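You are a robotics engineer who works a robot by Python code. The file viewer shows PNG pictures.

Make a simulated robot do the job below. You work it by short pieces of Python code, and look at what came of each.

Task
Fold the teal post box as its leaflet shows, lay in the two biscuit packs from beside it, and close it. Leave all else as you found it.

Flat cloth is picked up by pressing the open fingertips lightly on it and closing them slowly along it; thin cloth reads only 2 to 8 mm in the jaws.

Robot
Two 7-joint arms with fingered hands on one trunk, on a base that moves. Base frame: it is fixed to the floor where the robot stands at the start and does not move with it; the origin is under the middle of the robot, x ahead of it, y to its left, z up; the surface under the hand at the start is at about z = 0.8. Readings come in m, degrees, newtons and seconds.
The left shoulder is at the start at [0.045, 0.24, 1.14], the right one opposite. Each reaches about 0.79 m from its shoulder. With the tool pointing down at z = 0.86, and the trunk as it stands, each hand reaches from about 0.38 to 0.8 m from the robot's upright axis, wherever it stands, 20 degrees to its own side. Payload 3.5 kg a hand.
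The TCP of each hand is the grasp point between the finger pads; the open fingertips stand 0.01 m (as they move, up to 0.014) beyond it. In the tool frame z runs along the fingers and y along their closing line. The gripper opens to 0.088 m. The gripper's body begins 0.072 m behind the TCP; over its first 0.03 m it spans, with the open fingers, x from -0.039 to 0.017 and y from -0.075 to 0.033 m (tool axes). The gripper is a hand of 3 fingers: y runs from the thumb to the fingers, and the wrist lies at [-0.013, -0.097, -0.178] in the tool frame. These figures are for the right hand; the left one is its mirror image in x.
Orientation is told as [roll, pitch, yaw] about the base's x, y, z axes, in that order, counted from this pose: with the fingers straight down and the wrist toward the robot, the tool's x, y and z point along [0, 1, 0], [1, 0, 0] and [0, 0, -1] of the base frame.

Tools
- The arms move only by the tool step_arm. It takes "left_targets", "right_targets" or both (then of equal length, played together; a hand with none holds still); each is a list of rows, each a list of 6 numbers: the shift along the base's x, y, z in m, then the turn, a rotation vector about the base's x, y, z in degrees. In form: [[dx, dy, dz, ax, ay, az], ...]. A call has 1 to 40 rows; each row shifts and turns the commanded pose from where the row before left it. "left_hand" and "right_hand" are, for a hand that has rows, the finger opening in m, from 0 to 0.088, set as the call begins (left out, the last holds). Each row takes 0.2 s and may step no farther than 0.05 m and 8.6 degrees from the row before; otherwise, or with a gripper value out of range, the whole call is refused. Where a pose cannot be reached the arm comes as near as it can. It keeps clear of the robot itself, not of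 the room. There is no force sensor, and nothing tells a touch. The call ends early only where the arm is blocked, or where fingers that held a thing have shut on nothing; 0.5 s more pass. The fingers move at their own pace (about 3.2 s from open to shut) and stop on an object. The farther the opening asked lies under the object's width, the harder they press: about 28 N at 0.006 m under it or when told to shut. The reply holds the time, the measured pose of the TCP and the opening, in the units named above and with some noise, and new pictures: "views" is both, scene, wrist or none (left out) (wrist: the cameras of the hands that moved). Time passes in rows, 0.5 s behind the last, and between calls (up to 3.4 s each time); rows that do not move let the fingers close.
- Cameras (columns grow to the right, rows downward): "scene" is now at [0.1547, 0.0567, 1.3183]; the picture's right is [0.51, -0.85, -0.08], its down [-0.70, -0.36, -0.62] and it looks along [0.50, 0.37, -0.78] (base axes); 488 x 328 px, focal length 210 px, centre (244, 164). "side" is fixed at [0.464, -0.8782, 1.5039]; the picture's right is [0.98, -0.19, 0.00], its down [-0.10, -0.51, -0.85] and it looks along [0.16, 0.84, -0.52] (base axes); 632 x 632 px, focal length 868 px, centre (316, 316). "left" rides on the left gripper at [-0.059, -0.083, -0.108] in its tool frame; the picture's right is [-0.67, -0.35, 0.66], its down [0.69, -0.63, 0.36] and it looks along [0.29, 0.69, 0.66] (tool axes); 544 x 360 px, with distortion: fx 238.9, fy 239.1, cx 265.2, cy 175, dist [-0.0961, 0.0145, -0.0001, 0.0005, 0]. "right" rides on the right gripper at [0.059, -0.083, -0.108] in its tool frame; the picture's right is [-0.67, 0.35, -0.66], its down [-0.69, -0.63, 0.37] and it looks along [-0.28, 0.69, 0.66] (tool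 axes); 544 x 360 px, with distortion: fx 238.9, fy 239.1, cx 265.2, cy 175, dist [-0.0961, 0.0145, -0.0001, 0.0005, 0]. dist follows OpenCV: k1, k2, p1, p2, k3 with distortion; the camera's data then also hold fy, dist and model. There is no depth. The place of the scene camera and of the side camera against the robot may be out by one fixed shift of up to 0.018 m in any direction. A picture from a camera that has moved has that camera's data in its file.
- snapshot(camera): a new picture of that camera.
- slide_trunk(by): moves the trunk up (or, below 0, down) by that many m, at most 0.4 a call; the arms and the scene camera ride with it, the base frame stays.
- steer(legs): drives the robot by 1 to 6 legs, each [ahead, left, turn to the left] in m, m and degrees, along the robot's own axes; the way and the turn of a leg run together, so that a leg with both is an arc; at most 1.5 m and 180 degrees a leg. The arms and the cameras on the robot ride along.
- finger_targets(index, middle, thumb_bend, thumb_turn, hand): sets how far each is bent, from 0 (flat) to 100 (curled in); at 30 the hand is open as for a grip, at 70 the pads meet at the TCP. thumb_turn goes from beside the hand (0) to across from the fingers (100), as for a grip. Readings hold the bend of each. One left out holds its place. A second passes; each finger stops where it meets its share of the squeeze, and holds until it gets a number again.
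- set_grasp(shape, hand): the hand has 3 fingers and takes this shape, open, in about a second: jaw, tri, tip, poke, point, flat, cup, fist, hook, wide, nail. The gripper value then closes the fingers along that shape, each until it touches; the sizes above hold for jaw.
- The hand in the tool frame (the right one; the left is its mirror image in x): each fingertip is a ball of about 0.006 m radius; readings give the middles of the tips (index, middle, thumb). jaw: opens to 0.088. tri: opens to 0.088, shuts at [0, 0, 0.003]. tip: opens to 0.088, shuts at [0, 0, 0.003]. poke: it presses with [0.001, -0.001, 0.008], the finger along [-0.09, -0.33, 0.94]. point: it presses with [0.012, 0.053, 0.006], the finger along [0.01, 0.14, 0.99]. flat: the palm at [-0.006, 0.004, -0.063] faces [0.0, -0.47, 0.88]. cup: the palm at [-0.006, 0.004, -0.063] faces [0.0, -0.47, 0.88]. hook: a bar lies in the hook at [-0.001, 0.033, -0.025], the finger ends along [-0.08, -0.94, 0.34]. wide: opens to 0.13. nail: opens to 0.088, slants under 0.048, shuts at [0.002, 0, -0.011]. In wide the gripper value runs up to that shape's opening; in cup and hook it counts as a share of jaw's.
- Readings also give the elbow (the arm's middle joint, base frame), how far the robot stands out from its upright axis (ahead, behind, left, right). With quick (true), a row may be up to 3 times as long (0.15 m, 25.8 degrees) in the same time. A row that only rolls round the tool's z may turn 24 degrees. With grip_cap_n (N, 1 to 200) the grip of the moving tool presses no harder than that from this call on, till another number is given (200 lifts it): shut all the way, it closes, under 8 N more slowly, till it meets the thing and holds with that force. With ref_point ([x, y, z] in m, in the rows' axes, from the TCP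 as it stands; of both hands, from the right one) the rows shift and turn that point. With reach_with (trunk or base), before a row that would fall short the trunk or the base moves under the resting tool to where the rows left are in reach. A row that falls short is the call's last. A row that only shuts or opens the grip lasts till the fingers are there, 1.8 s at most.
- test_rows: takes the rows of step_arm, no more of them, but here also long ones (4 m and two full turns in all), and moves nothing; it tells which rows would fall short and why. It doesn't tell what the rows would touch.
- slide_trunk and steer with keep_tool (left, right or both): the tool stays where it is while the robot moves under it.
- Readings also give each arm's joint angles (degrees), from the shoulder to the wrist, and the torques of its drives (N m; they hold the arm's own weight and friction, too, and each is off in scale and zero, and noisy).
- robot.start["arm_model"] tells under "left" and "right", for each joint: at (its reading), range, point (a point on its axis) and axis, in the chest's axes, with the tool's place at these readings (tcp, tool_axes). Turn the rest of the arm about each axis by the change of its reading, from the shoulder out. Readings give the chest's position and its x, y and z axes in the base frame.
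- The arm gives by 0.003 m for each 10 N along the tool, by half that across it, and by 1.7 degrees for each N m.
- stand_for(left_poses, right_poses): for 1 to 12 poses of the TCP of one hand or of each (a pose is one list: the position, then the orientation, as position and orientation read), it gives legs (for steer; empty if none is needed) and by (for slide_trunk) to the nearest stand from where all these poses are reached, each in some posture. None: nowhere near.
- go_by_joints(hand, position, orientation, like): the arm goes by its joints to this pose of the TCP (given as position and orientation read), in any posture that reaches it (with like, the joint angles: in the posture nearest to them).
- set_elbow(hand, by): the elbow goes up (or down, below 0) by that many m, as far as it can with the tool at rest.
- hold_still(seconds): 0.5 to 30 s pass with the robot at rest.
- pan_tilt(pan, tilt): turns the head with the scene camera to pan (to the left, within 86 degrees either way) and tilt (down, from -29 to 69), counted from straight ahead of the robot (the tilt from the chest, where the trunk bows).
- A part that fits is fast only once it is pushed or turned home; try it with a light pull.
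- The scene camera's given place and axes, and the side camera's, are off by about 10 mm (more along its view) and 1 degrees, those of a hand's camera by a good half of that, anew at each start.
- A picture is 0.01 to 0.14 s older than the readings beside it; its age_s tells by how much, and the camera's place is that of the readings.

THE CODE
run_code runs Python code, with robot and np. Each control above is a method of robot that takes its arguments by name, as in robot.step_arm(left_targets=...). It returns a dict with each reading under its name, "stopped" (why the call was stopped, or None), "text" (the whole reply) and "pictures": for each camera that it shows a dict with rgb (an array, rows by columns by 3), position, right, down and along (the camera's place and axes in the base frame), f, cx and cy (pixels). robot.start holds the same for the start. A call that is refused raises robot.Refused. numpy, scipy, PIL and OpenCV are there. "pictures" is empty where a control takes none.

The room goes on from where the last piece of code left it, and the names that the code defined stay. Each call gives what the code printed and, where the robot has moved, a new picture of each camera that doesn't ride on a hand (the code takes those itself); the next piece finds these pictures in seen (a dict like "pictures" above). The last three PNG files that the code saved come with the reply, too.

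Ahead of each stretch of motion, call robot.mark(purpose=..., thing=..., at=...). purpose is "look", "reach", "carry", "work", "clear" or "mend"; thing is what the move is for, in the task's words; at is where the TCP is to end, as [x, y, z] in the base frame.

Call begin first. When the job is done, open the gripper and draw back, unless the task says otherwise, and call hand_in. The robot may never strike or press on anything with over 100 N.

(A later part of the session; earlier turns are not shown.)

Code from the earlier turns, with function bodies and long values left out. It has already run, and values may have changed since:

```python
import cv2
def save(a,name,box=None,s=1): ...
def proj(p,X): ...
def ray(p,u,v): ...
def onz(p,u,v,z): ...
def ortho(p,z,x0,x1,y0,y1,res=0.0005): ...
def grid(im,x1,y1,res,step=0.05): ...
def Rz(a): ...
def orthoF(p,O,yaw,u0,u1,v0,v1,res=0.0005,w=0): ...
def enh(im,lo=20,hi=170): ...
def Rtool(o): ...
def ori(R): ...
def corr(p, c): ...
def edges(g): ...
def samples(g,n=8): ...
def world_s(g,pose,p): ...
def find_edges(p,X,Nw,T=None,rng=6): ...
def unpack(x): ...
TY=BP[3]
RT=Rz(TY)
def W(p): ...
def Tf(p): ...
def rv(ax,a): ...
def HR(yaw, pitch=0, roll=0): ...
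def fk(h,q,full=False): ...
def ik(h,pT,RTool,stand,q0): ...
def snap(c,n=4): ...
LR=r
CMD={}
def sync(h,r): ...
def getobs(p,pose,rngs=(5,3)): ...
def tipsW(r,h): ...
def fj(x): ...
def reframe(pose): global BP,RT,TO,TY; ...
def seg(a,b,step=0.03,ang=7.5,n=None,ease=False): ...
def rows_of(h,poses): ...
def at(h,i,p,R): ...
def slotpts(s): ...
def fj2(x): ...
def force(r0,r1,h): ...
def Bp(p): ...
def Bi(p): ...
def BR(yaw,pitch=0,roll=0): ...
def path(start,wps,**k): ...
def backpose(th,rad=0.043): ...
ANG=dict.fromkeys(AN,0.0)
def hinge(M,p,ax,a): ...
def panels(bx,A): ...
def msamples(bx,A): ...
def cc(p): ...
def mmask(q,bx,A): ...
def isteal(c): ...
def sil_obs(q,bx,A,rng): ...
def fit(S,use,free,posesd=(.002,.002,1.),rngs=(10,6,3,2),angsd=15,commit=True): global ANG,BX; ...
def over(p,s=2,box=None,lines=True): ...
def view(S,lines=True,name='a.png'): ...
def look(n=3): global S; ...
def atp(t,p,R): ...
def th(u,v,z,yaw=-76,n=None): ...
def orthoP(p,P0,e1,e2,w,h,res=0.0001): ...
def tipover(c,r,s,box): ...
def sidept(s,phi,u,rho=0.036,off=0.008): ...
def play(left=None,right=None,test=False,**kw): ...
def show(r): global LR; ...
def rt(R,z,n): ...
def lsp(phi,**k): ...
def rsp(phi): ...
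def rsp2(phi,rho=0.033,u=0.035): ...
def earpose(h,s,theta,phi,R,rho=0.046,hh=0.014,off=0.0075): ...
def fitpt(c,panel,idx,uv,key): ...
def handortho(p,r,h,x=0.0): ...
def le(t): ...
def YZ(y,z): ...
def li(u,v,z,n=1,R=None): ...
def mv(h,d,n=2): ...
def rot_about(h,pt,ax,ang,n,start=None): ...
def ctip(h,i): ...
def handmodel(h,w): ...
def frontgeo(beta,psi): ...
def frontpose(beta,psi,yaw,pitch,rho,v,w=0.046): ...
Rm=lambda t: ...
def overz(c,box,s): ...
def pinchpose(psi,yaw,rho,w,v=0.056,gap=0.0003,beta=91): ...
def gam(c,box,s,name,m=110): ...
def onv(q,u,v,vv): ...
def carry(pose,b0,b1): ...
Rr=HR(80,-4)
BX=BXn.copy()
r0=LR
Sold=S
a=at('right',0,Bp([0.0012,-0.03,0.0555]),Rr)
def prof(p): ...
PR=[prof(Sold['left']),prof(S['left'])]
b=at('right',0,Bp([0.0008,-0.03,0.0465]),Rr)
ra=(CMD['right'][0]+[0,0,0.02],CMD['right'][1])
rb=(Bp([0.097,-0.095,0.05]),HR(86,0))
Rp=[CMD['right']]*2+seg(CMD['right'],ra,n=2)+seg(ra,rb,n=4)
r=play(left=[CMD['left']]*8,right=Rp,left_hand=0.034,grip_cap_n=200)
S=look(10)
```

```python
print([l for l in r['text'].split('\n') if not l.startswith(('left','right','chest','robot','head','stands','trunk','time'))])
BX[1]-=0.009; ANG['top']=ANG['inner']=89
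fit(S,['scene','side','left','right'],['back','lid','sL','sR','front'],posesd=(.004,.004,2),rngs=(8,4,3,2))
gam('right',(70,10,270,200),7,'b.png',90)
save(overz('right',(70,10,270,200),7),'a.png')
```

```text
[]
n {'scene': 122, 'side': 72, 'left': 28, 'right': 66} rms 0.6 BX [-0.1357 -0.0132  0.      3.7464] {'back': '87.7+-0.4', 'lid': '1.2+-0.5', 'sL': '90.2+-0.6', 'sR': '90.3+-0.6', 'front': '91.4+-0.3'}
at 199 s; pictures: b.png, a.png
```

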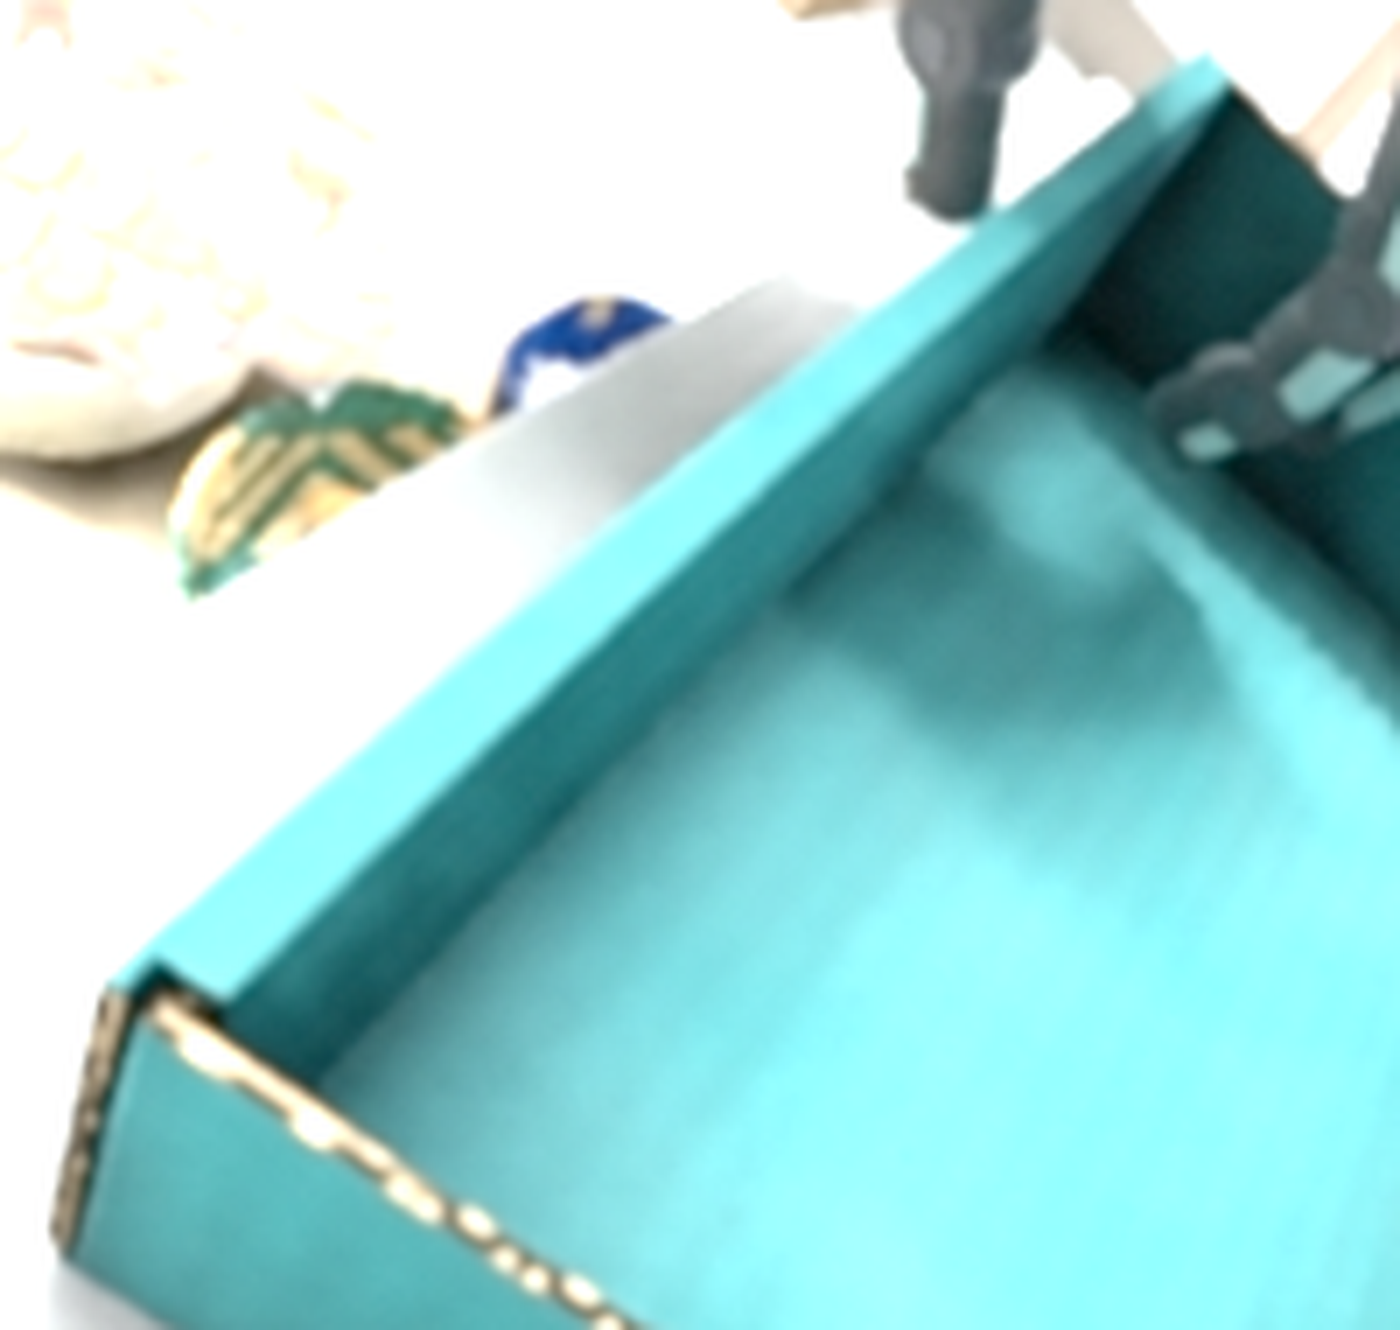

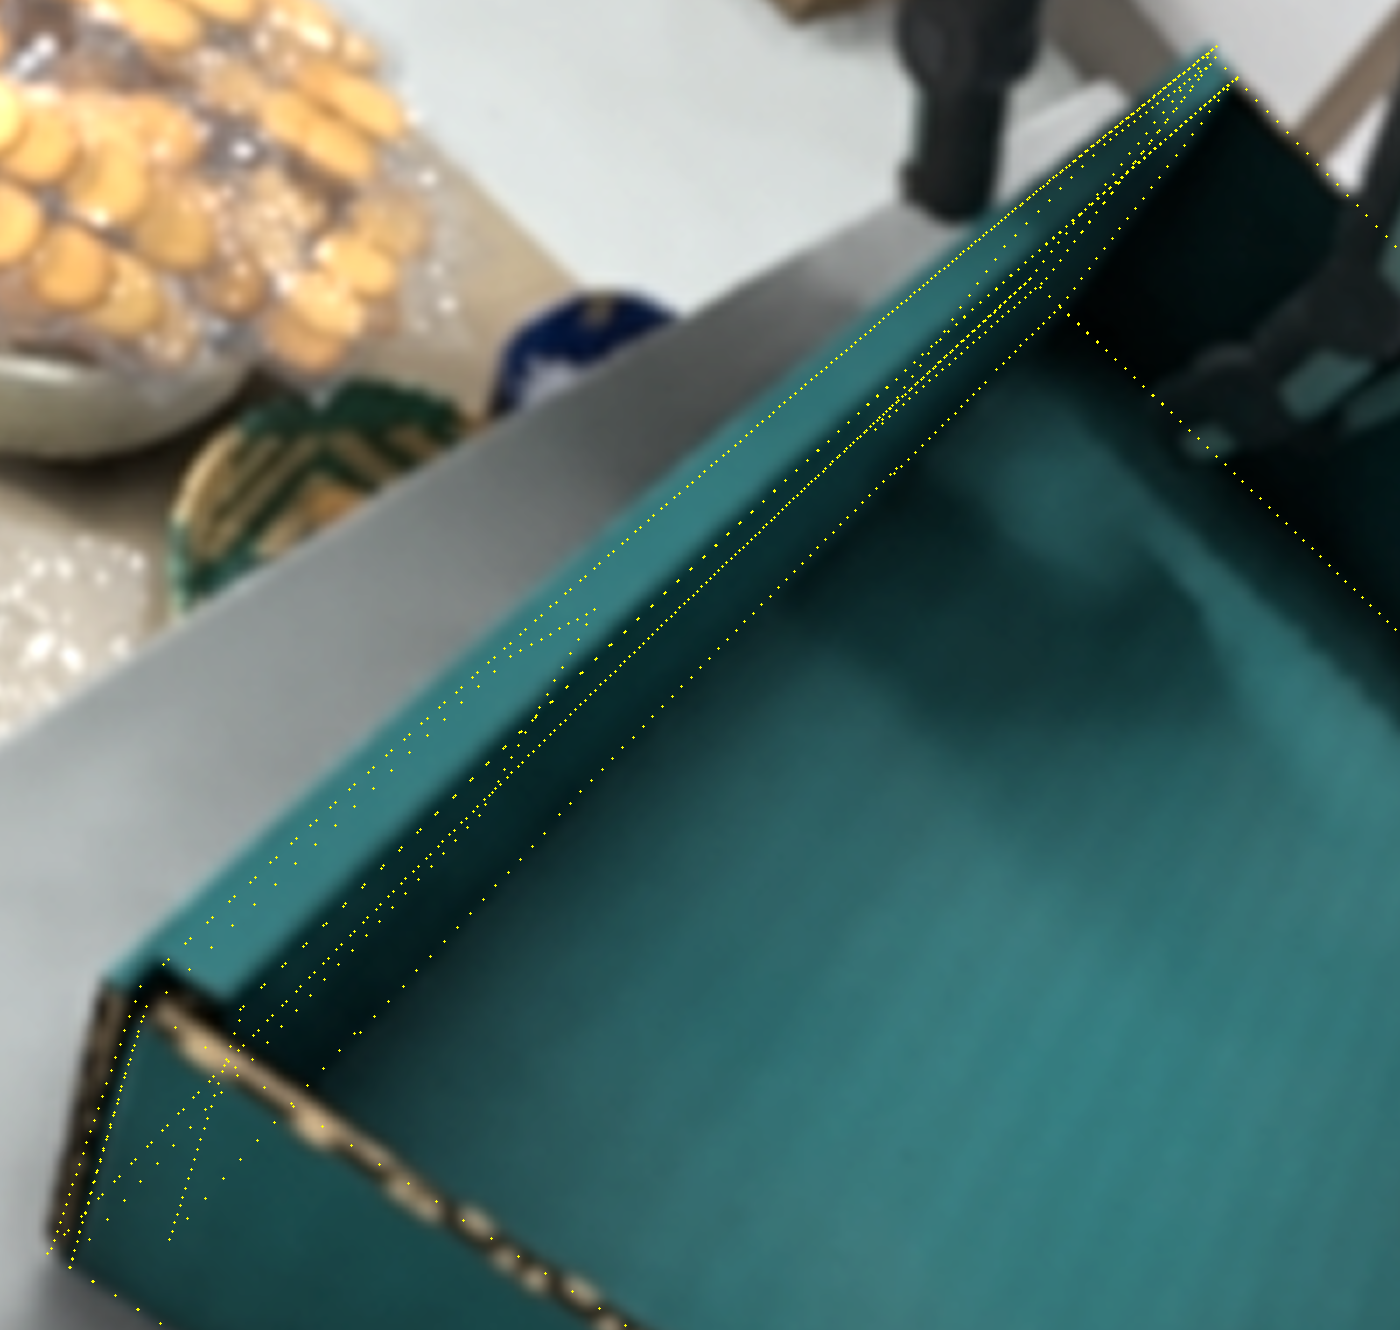

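```python
q=cc(S['right']); print('cam',Bi(Tf(q['position'])))
for x,y,vv in [(160,960,-.102),(228,1000,-.102),(157,1005,-.105),(113,990,-.1045),(330,1125,-.105)]:
    print((onv(q,70+x/7,10+y/7,vv)*1000).round(1))
gam('right',(75,135,125,180),22,'b.png',130)
ims=[]
for c in ('side','scene'):
    o=orthoF(cc(S[c]),W([0,0,0]),TY,-0.17,0.13,-0.5,-0.1,0.0005,0.012); ims.append(o)
im=np.hstack(ims).copy()
for k in range(2):
  for u in np.arange(-0.15,0.13,0.05):
    for v in np.arange(-0.45,-0.1,0.05):
        cv2.circle(im,(int((-0.1-v)/0.0005)+k*ims[0].shape[1],int((0.13-u)/0.0005)),2,(255,0,0),-1)
save(im,'a.png')
```

```text
cam [ 0.02280176 -0.15529237  0.15814502]
[  -1.2 -102.    49.8]
[   3.4 -102.    50.6]
[   0.7 -105.    50.8]
[  -2.3 -104.5   47.9]
[  12.7 -105.    50.4]
at 199 s; pictures: b.png, a.png
```

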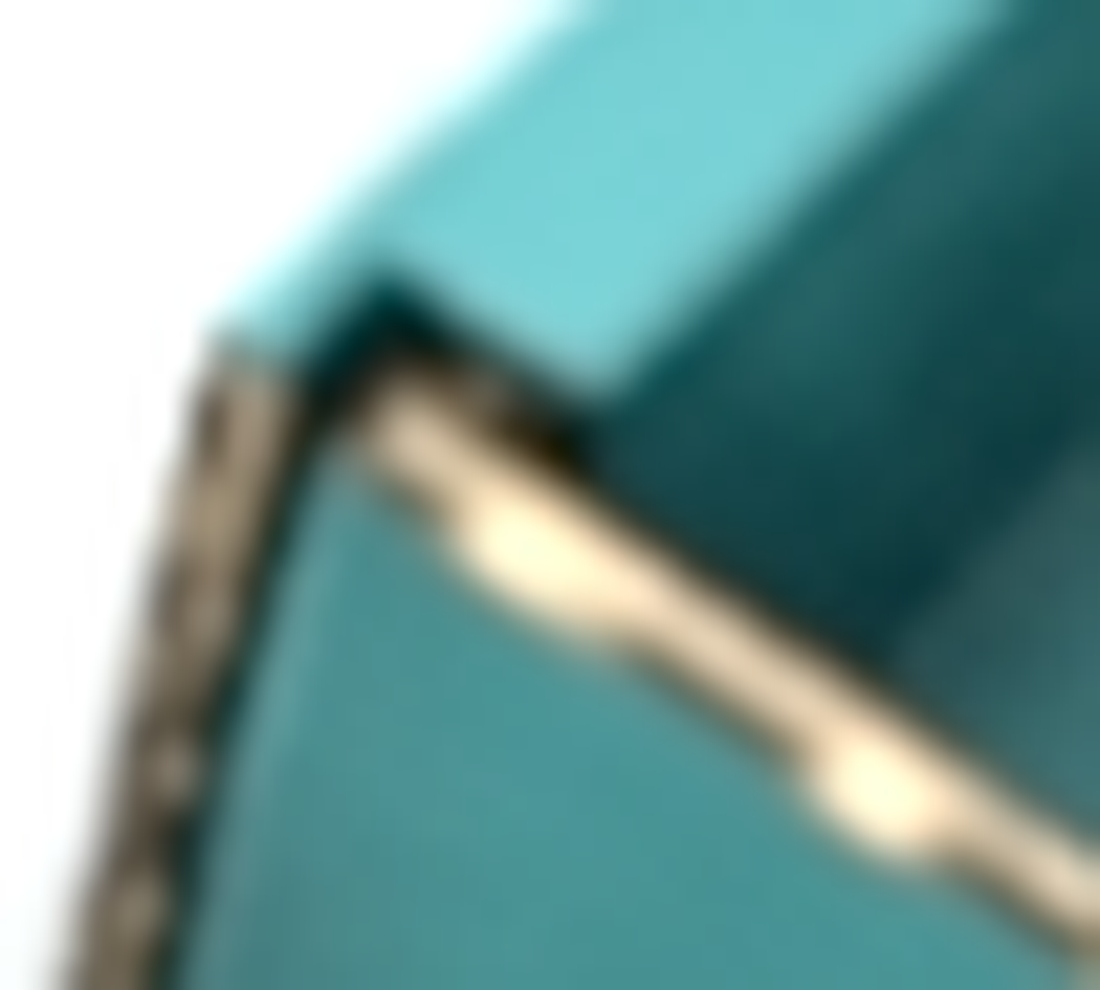

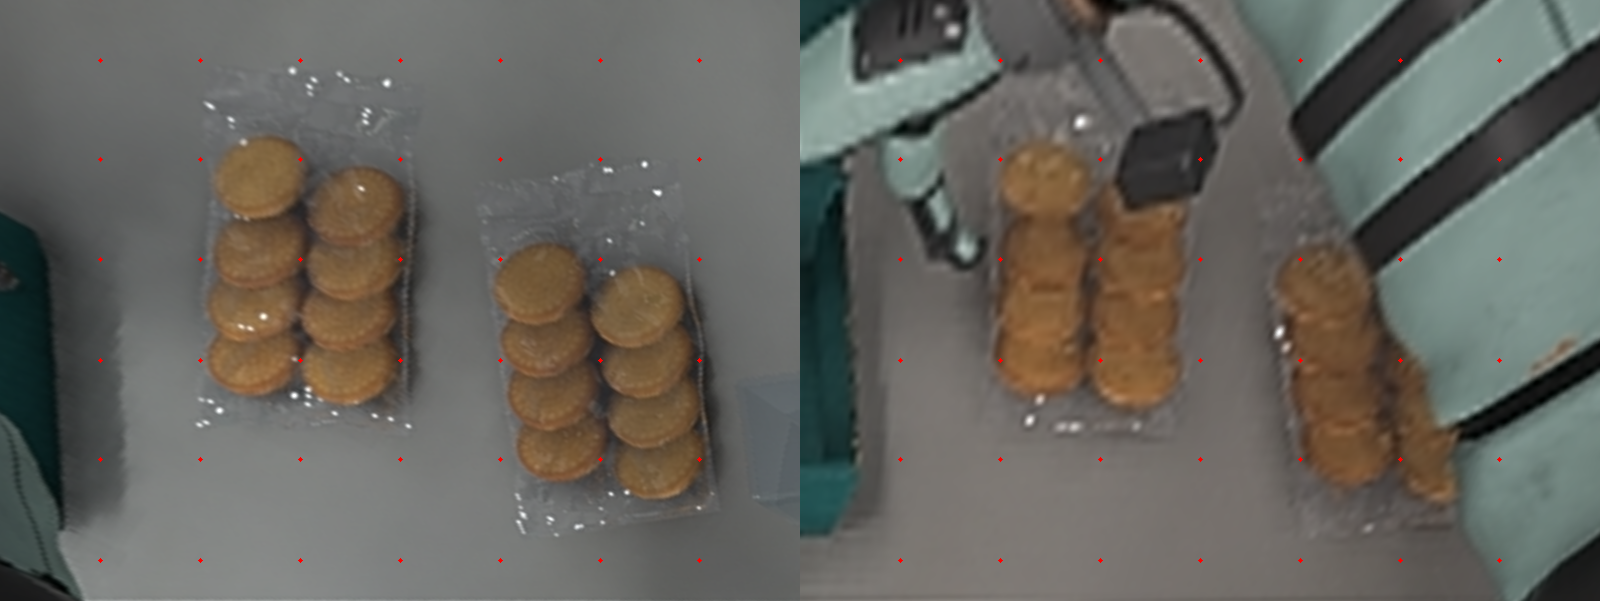

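```python
P1=np.array([-0.004,-0.249,0]); Y1=-2.0
la=(CMD['left'][0]+[0,0.003,0.048],CMD['left'][1]); lb=(Bp([0.03,0.225,0.16]),HR(-15,15))
L=seg(CMD['left'],la,n=2)+seg(la,lb,n=6,ease=True)
ra=(np.array([-0.03,-0.20,0.052]),HR(87,0)); rb=(P1+[0,0,0.022],HR(90+Y1,0))
Rp=seg(CMD['right'],ra,n=4)+seg(ra,rb,n=4)
robot.mark(purpose='reach',thing='first biscuit pack',at=W(P1+[0,0,0.003]).tolist())
t=play(left=L,right=Rp+seg(rb,(P1+[0,0,0.0],rb[1]),n=2),test=True)
if t['text'].startswith('every'):
    r=play(left=L,right=Rp,left_hand=0.05,right_hand=0.118)
    S=look(8)
    save(S['right']['rgb'],'a.png',None,3)
    gam('side',(150,300,400,500),5,'b.png',200)
    print(r['right_bend'],r['right_fingertips'])
else: print(t['text'])
```

```text
10 rows: every row is in reach
t 201.6 stopped None []
  left err [0.3 3.7 0.4] w 0.0475 q [  29   38  -11  137   63 -108   65] tq [9.06, 5.17, 3.78, 2.73, -0.18, 0.17, 0.06]
    tips(box mm) [[57.1, 214.0, 164.5], [63.0, 227.3, 165.2], [2.8, 238.2, 149.9]]
  right err [-0.6  1.  -0.5] w 0.1166 q [  56   43  -30   52  123 -101  -52] tq [14.53, 4.78, 5.63, 3.41, 0.37, 0.18, -0.03]
    tips(box mm) [[117.2, -177.4, 28.5], [130.1, -179.4, 27.7], [109.6, -308.2, 28.3]]
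[18.0, 20.0, 0.0, 100.0] [[0.0048, 0.0653, -0.007], [-0.0083, 0.0646, -0.0061], [-0.0006, -0.0656, -0.0068]]
at 202 s; pictures: scene, side, a.png, b.png
```

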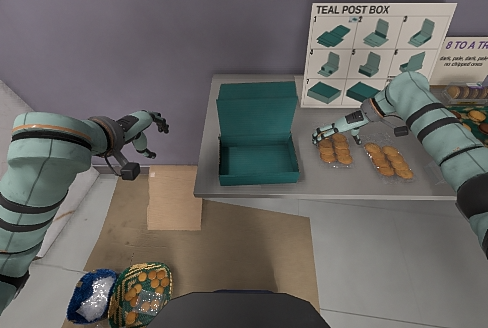

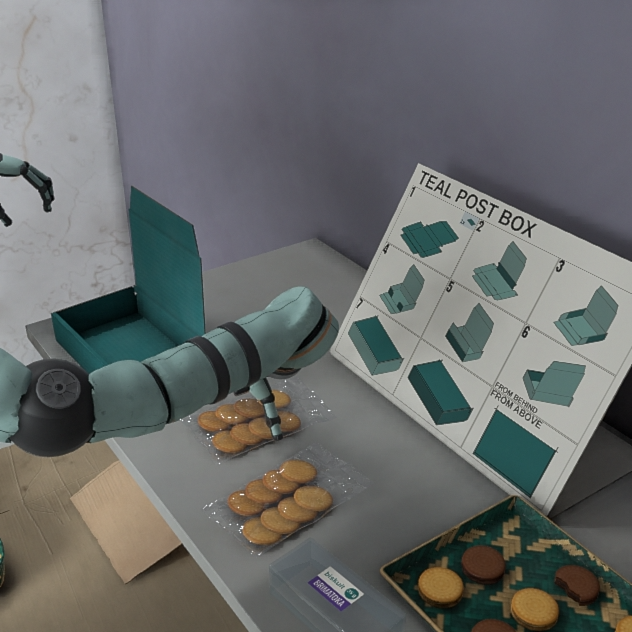

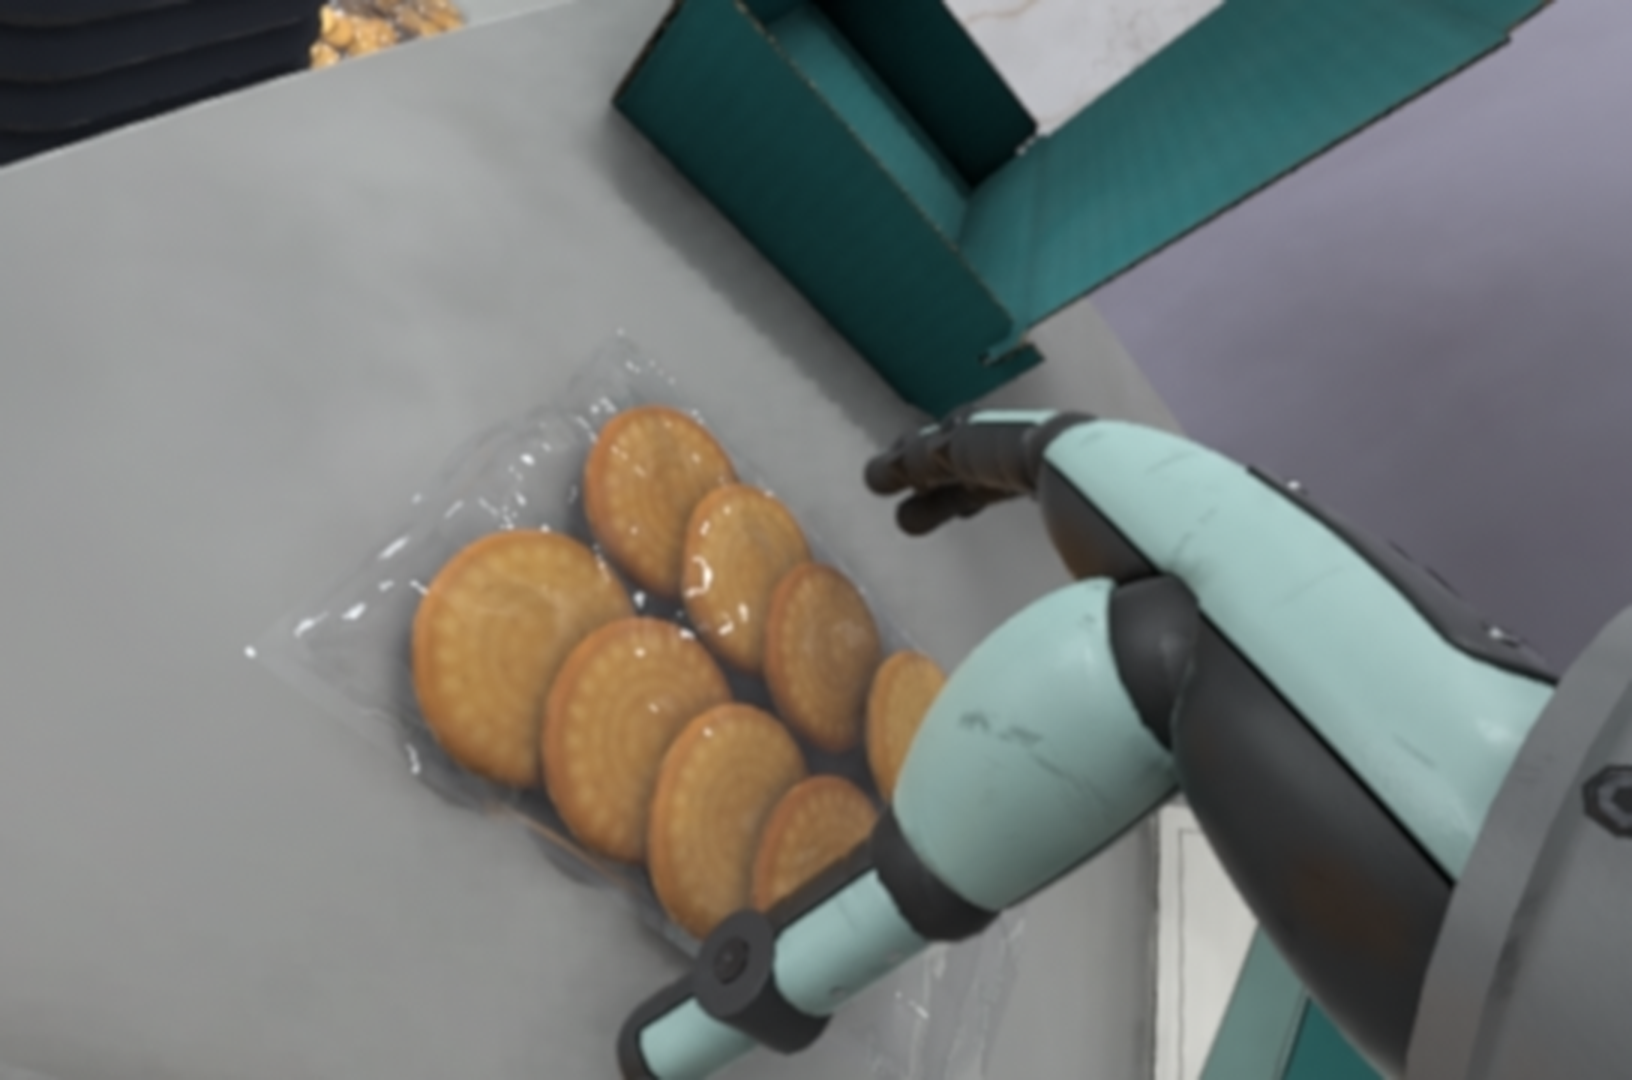

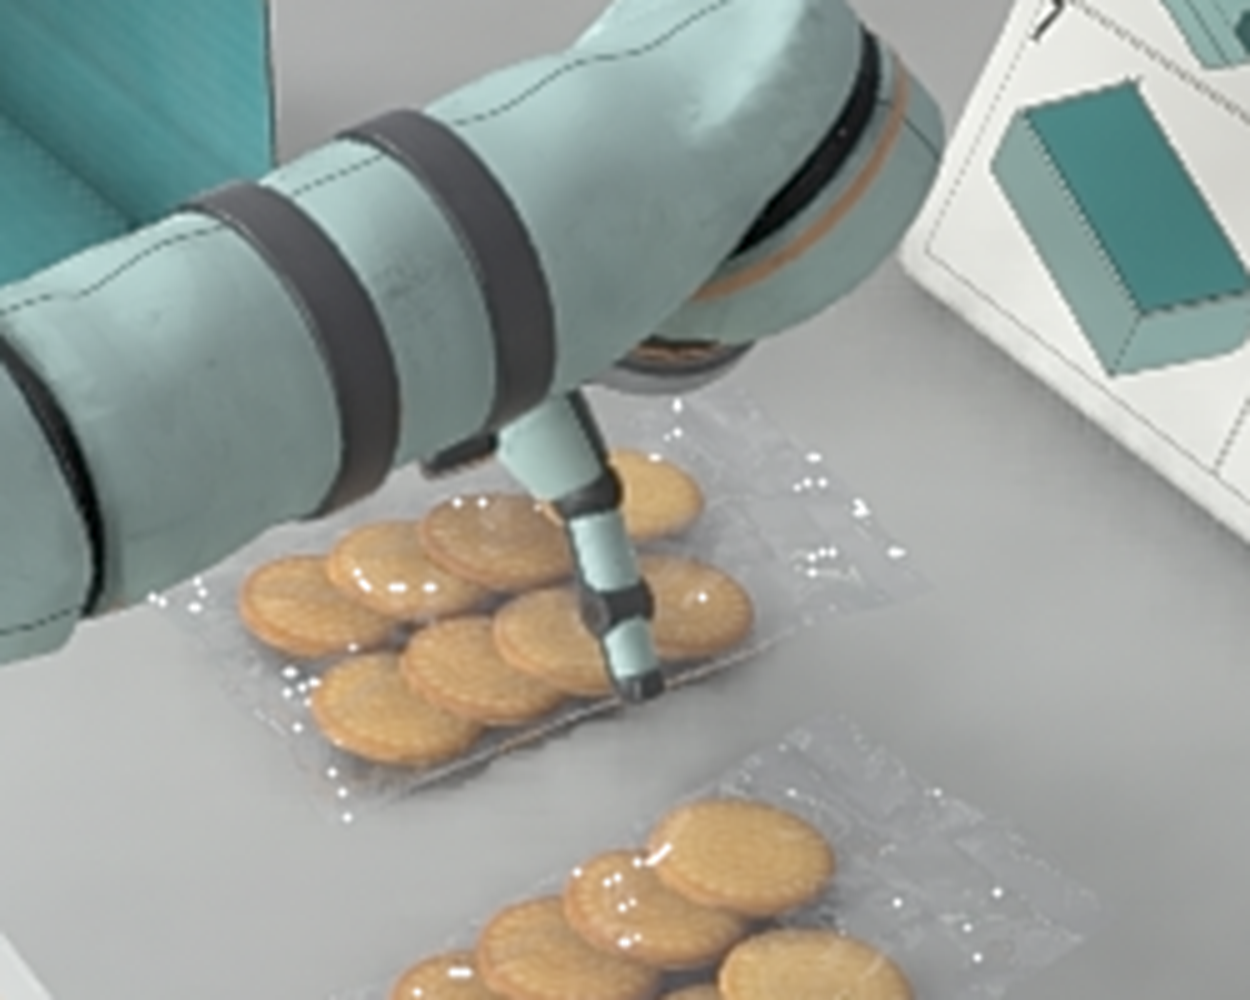

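```python
def packview(P,z=0.008,cams_=('right','side','scene'),name='a.png'):
    ims=[]; R=RT.T@Rtool(LR['right_orientation']); tips=Tf(LR['right_position'])+np.array(LR['right_fingertips'])@R.T
    for c in cams_:
        o=orthoF(cc(S[c]),W([0,0,0]),TY,P[0]-0.11,P[0]+0.11,P[1]-0.09,P[1]+0.09,0.0003,z).copy()
        px=lambda u,v:(int((P[1]+0.09-v)/0.0003),int((P[0]+0.11-u)/0.0003))
        for u in np.arange(-0.1,0.101,0.025):
            for v in np.arange(-0.075,0.08,0.025): cv2.circle(o,px(P[0]+u,P[1]+v),2,(255,0,0) if abs(u)+abs(v)>1e-6 else (0,0,255),-1)
        for t in tips: cv2.circle(o,px(t[0],t[1]),20,(0,255,0),1)
        ims.append(o)
    save(np.hstack(ims),name)
packview(P1,0.008); packview(P1,0.014,name='b.png')
```

```text
at 202 s; pictures: a.png, b.png
```

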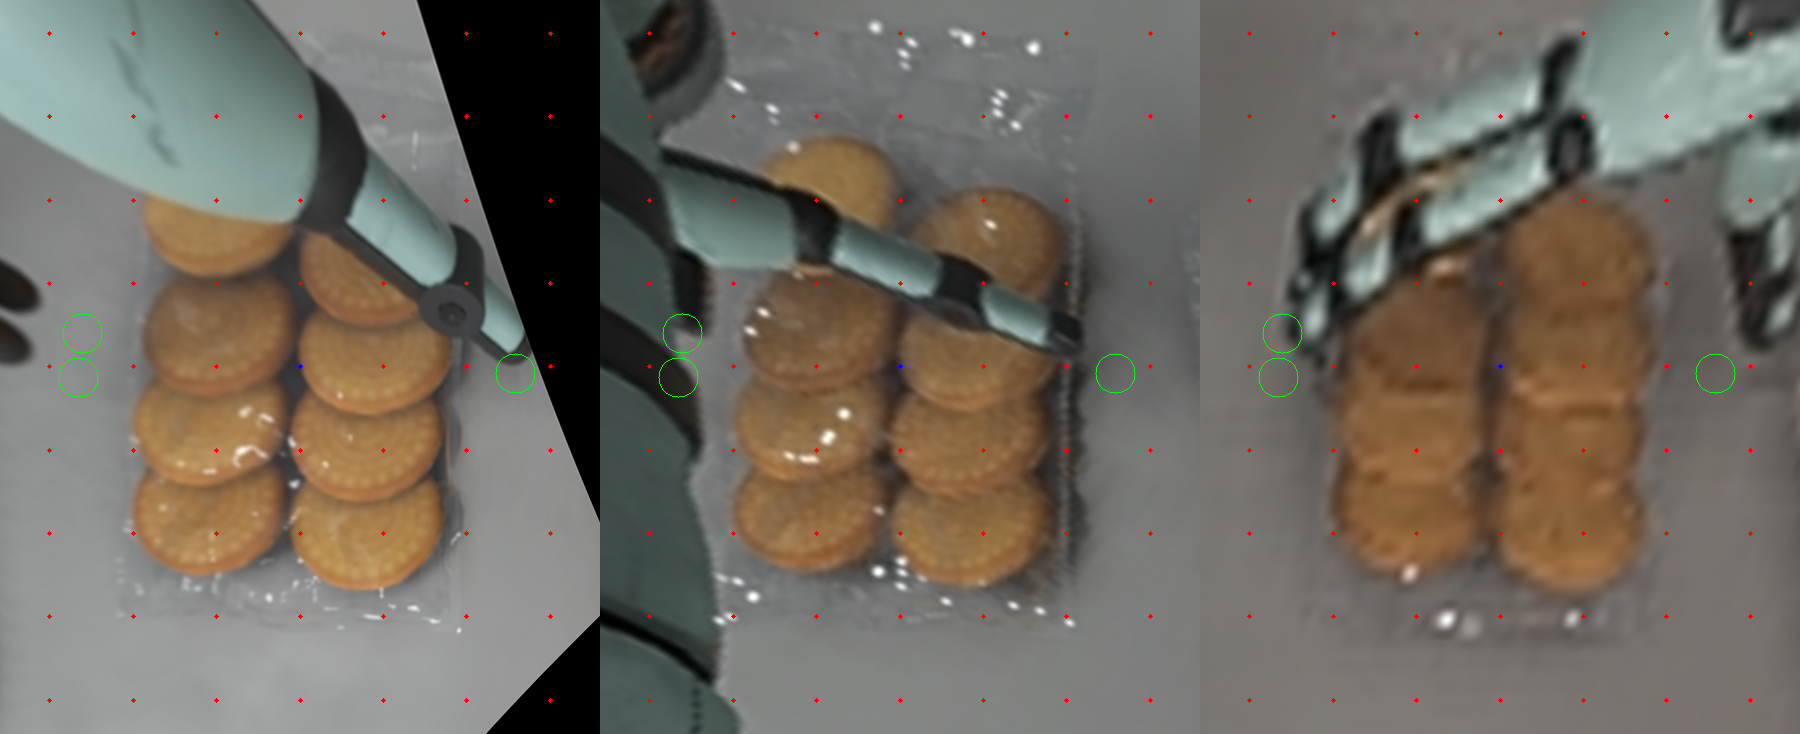

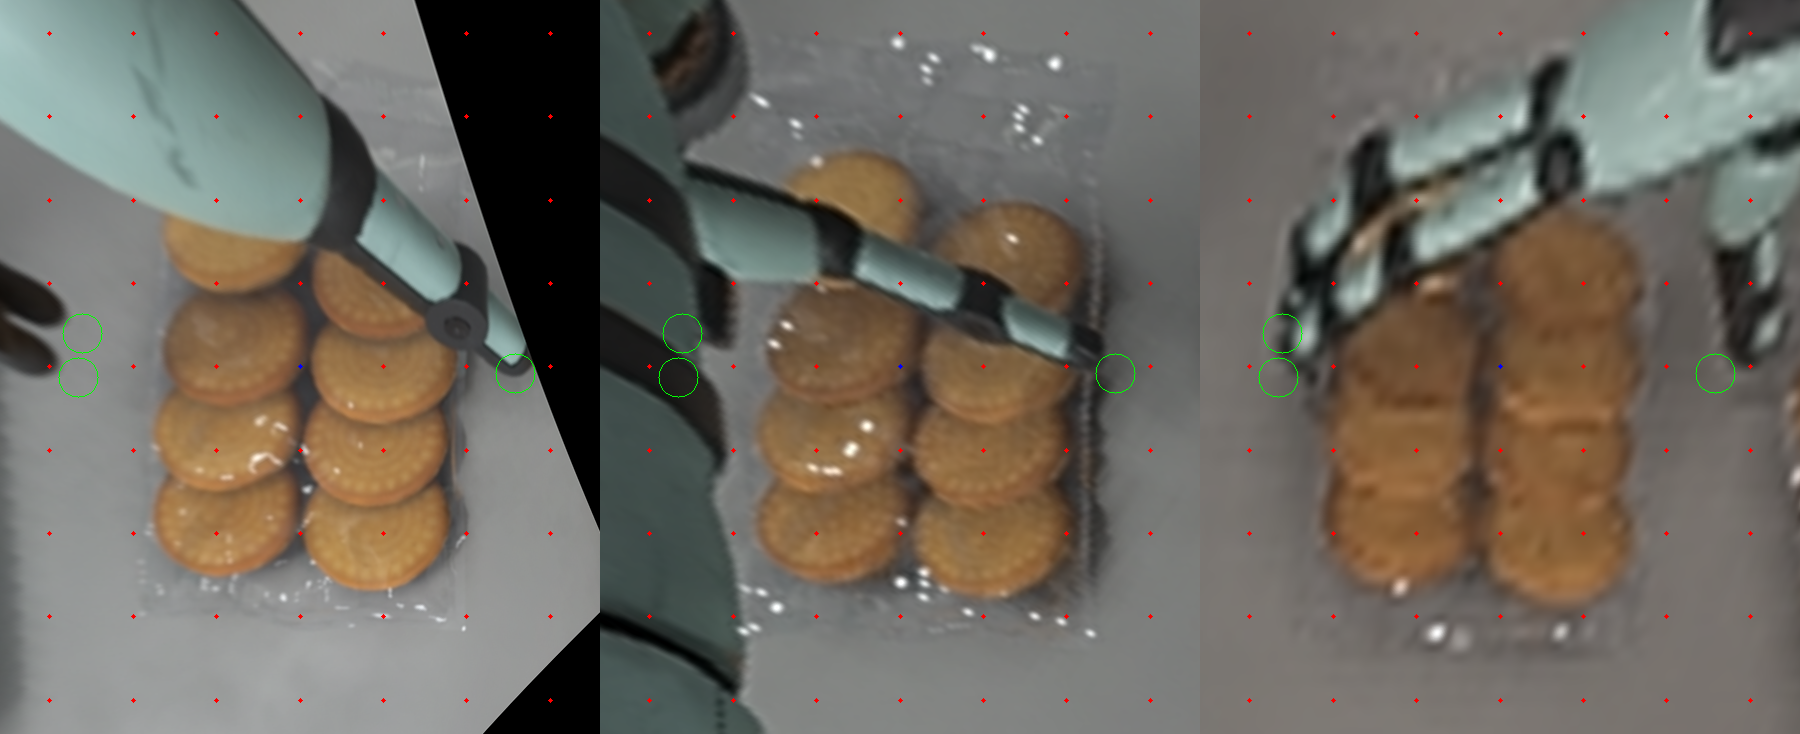

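```python
P1=np.array([-0.003,-0.2475,0]); g=(P1+[0,0,0.0072],HR(87.5,0))
r0=LR
r=play(right=seg(CMD['right'],g,n=2),right_hand=0.114)
r=play(right=[g]*1,right_hand=0.075,grip_cap_n=10)
print(r['right_bend'],r['right_fingertips'],force(r0,r,'right'))
S=look(4)
save(S['right']['rgb'],'a.png',None,3)
gam('side',(150,300,400,500),5,'b.png',200)
```

```text
t 202.5 stopped None []
  left err [0.8 1.7 0.6] w 0.0475 q [  29   38  -11  137   64 -108   65] tq [8.24, 4.5, 3.69, 2.15, -0.2, 0.21, 0.04]
    tips(box mm) [[57.4, 211.9, 164.7], [63.3, 225.2, 165.4], [3.1, 236.1, 150.1]]
  right err [ 0.5 -0.6  0.1] w 0.1144 q [ 56  42 -30  50 122 -99 -54] tq [15.52, 4.7, 5.67, 3.26, 0.39, 0.2, -0.06]
    tips(box mm) [[119.6, -180.9, 13.0], [133.7, -181.6, 11.9], [111.7, -304.8, 13.3]]
t 204.6 stopped None []
  left err [0.9 3.6 0.4] w 0.0475 q [  29   38  -11  137   63 -108   65] tq [8.79, 4.27, 3.48, 2.02, -0.15, 0.26, 0.06]
    tips(box mm) [[57.7, 213.9, 164.5], [63.6, 227.2, 165.2], [3.3, 237.9, 149.9]]
  right err [-0.   0.3  3.6] w 0.0757 q [  56   42  -29   50  122 -100  -54] tq [9.88, 3.65, 2.12, 1.17, -0.96, -0.23, -0.1]
    tips(box mm) [[116.3, -208.0, 7.2], [130.5, -196.3, 7.4], [113.3, -278.7, 6.7]]
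[44.0, 33.0, 35.0, 99.0] [[0.0045, 0.0339, 0.0037], [-0.0084, 0.0471, 0.0036], [-0.0002, -0.0367, 0.004]] [  1.6  -0.8 -11.7]
at 205 s; pictures: scene, side, a.png, b.png
```

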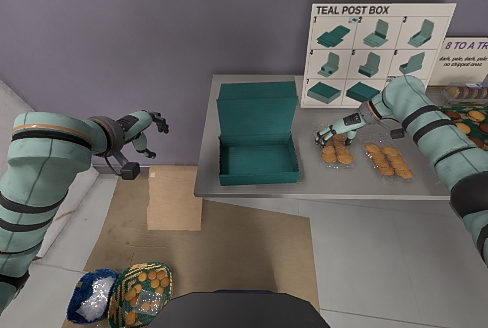

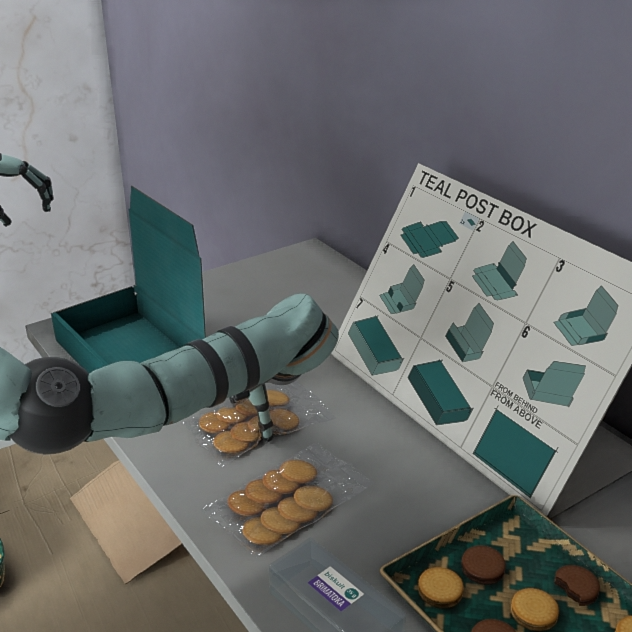

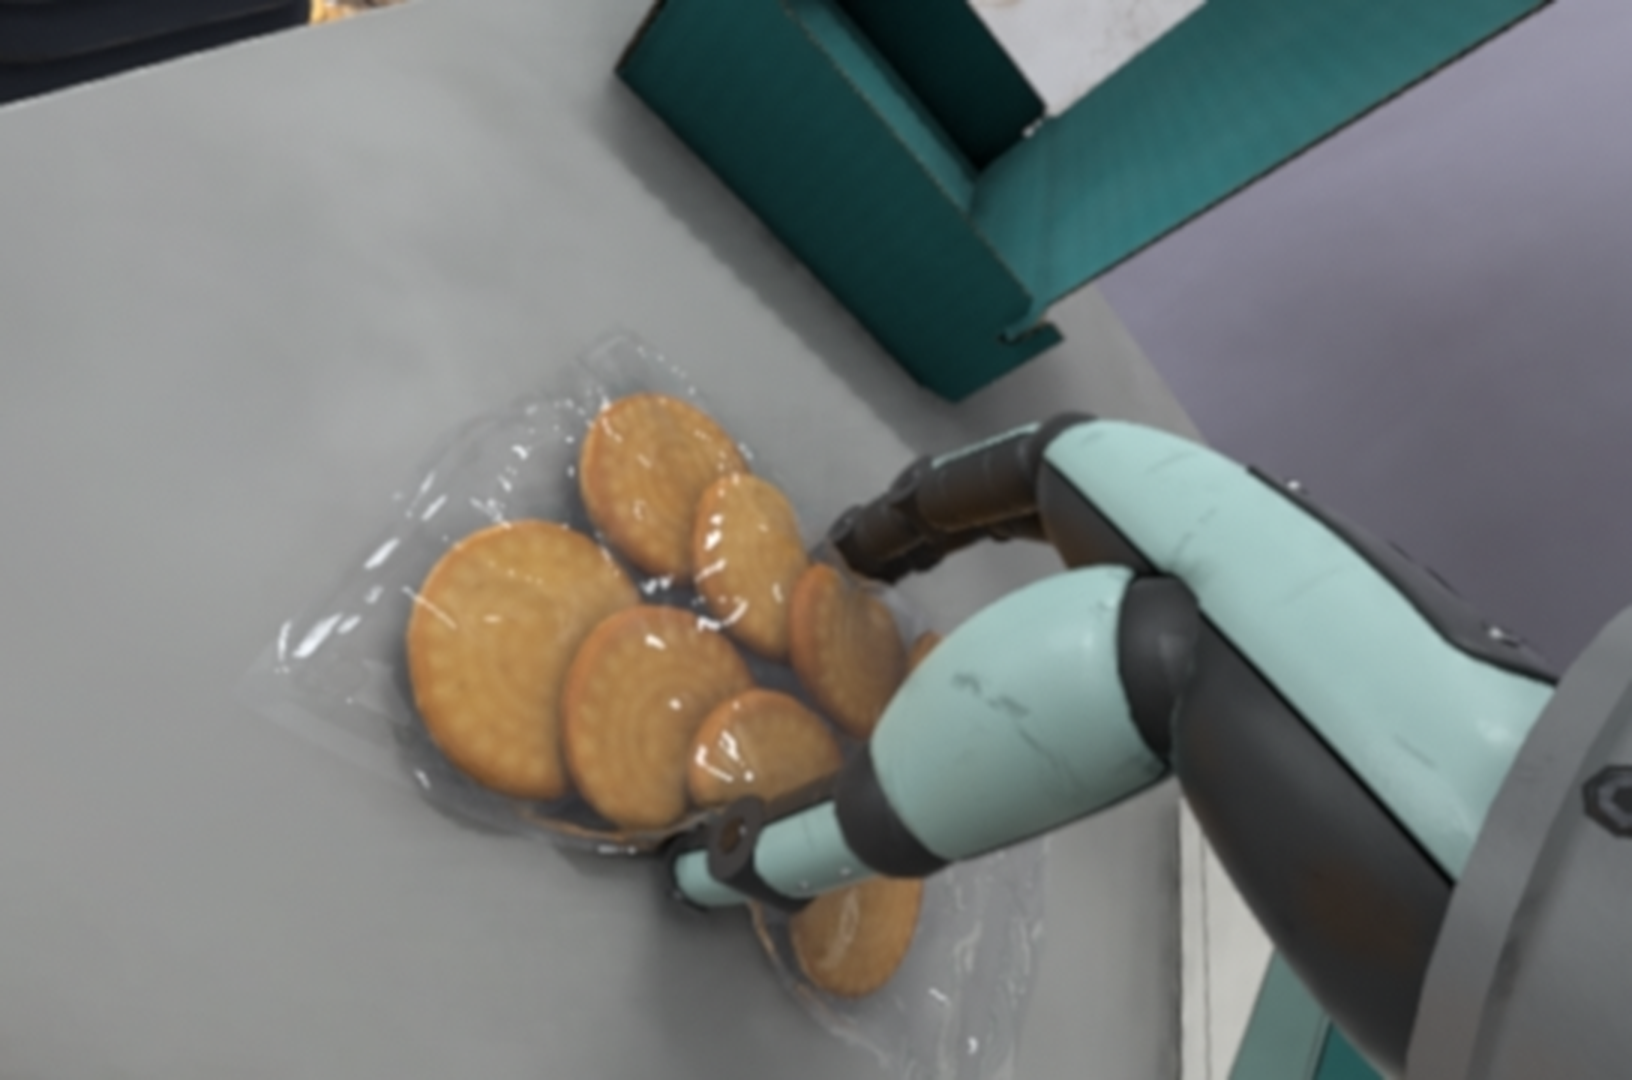

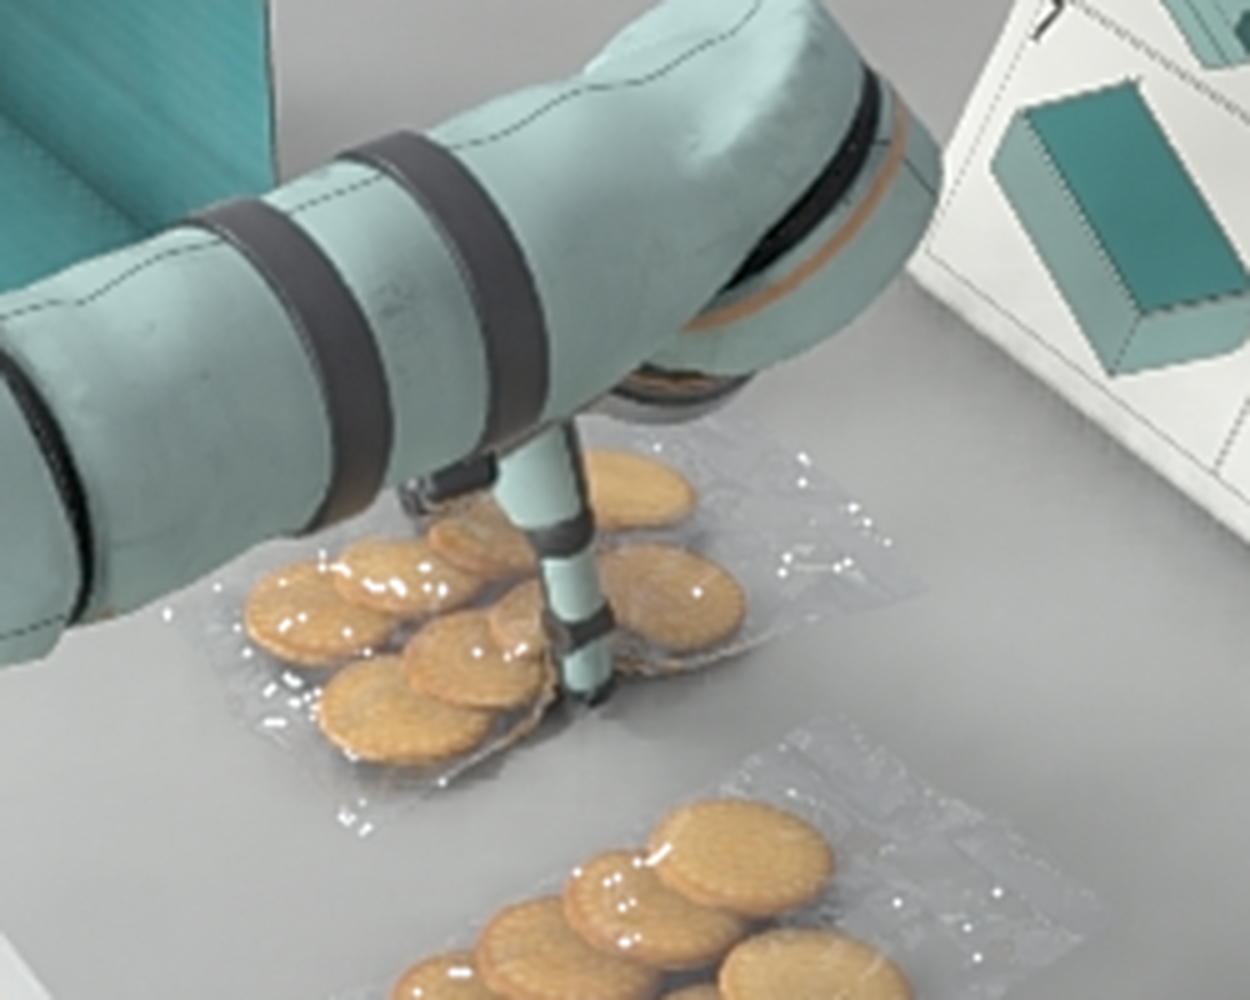

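```python
place1=(Bp([0.074,0.006,0.013]),BR(0,0))
robot.mark(purpose='carry',thing='first biscuit pack',at=W(place1[0]).tolist())
up=(g[0]+[-0.004,0,0.045],g[1])
r=play(right=seg(g,up,n=4,ease=True))
print(r['right_bend'],r['right_fingertips'],force(r0,r,'right'))
S=look(3)
save(S['right']['rgb'],'a.png',None,2.5)
gam('side',(150,280,400,480),5,'b.png',200)
save(S['left']['rgb'],'c.png',None,2)
```

```text
t 206.1 stopped None []
  left err [0.3 2.9 1.6] w 0.0475 q [  29   39  -11  137   64 -108   65] tq [8.51, 4.32, 3.6, 2.34, -0.14, 0.25, 0.03]
    tips(box mm) [[57.1, 213.3, 165.7], [62.9, 226.6, 166.4], [2.7, 237.4, 151.1]]
  right err [ 0.8  0.4 -0.2] w 0.071 q [  56   46  -29   58  125 -102  -46] tq [15.49, 4.59, 5.87, 2.58, 0.55, 0.15, -0.03]
    tips(box mm) [[112.9, -207.1, 49.7], [128.6, -196.6, 47.9], [109.5, -283.8, 48.7]]
[44.0, 34.0, 37.0, 98.0] [[0.0047, 0.0345, 0.0023], [-0.0097, 0.0466, 0.0041], [-0.0001, -0.0422, 0.0034]] [-0.2 -0.1  0.6]
at 206 s; pictures: scene, side, a.png, b.png, c.png
```

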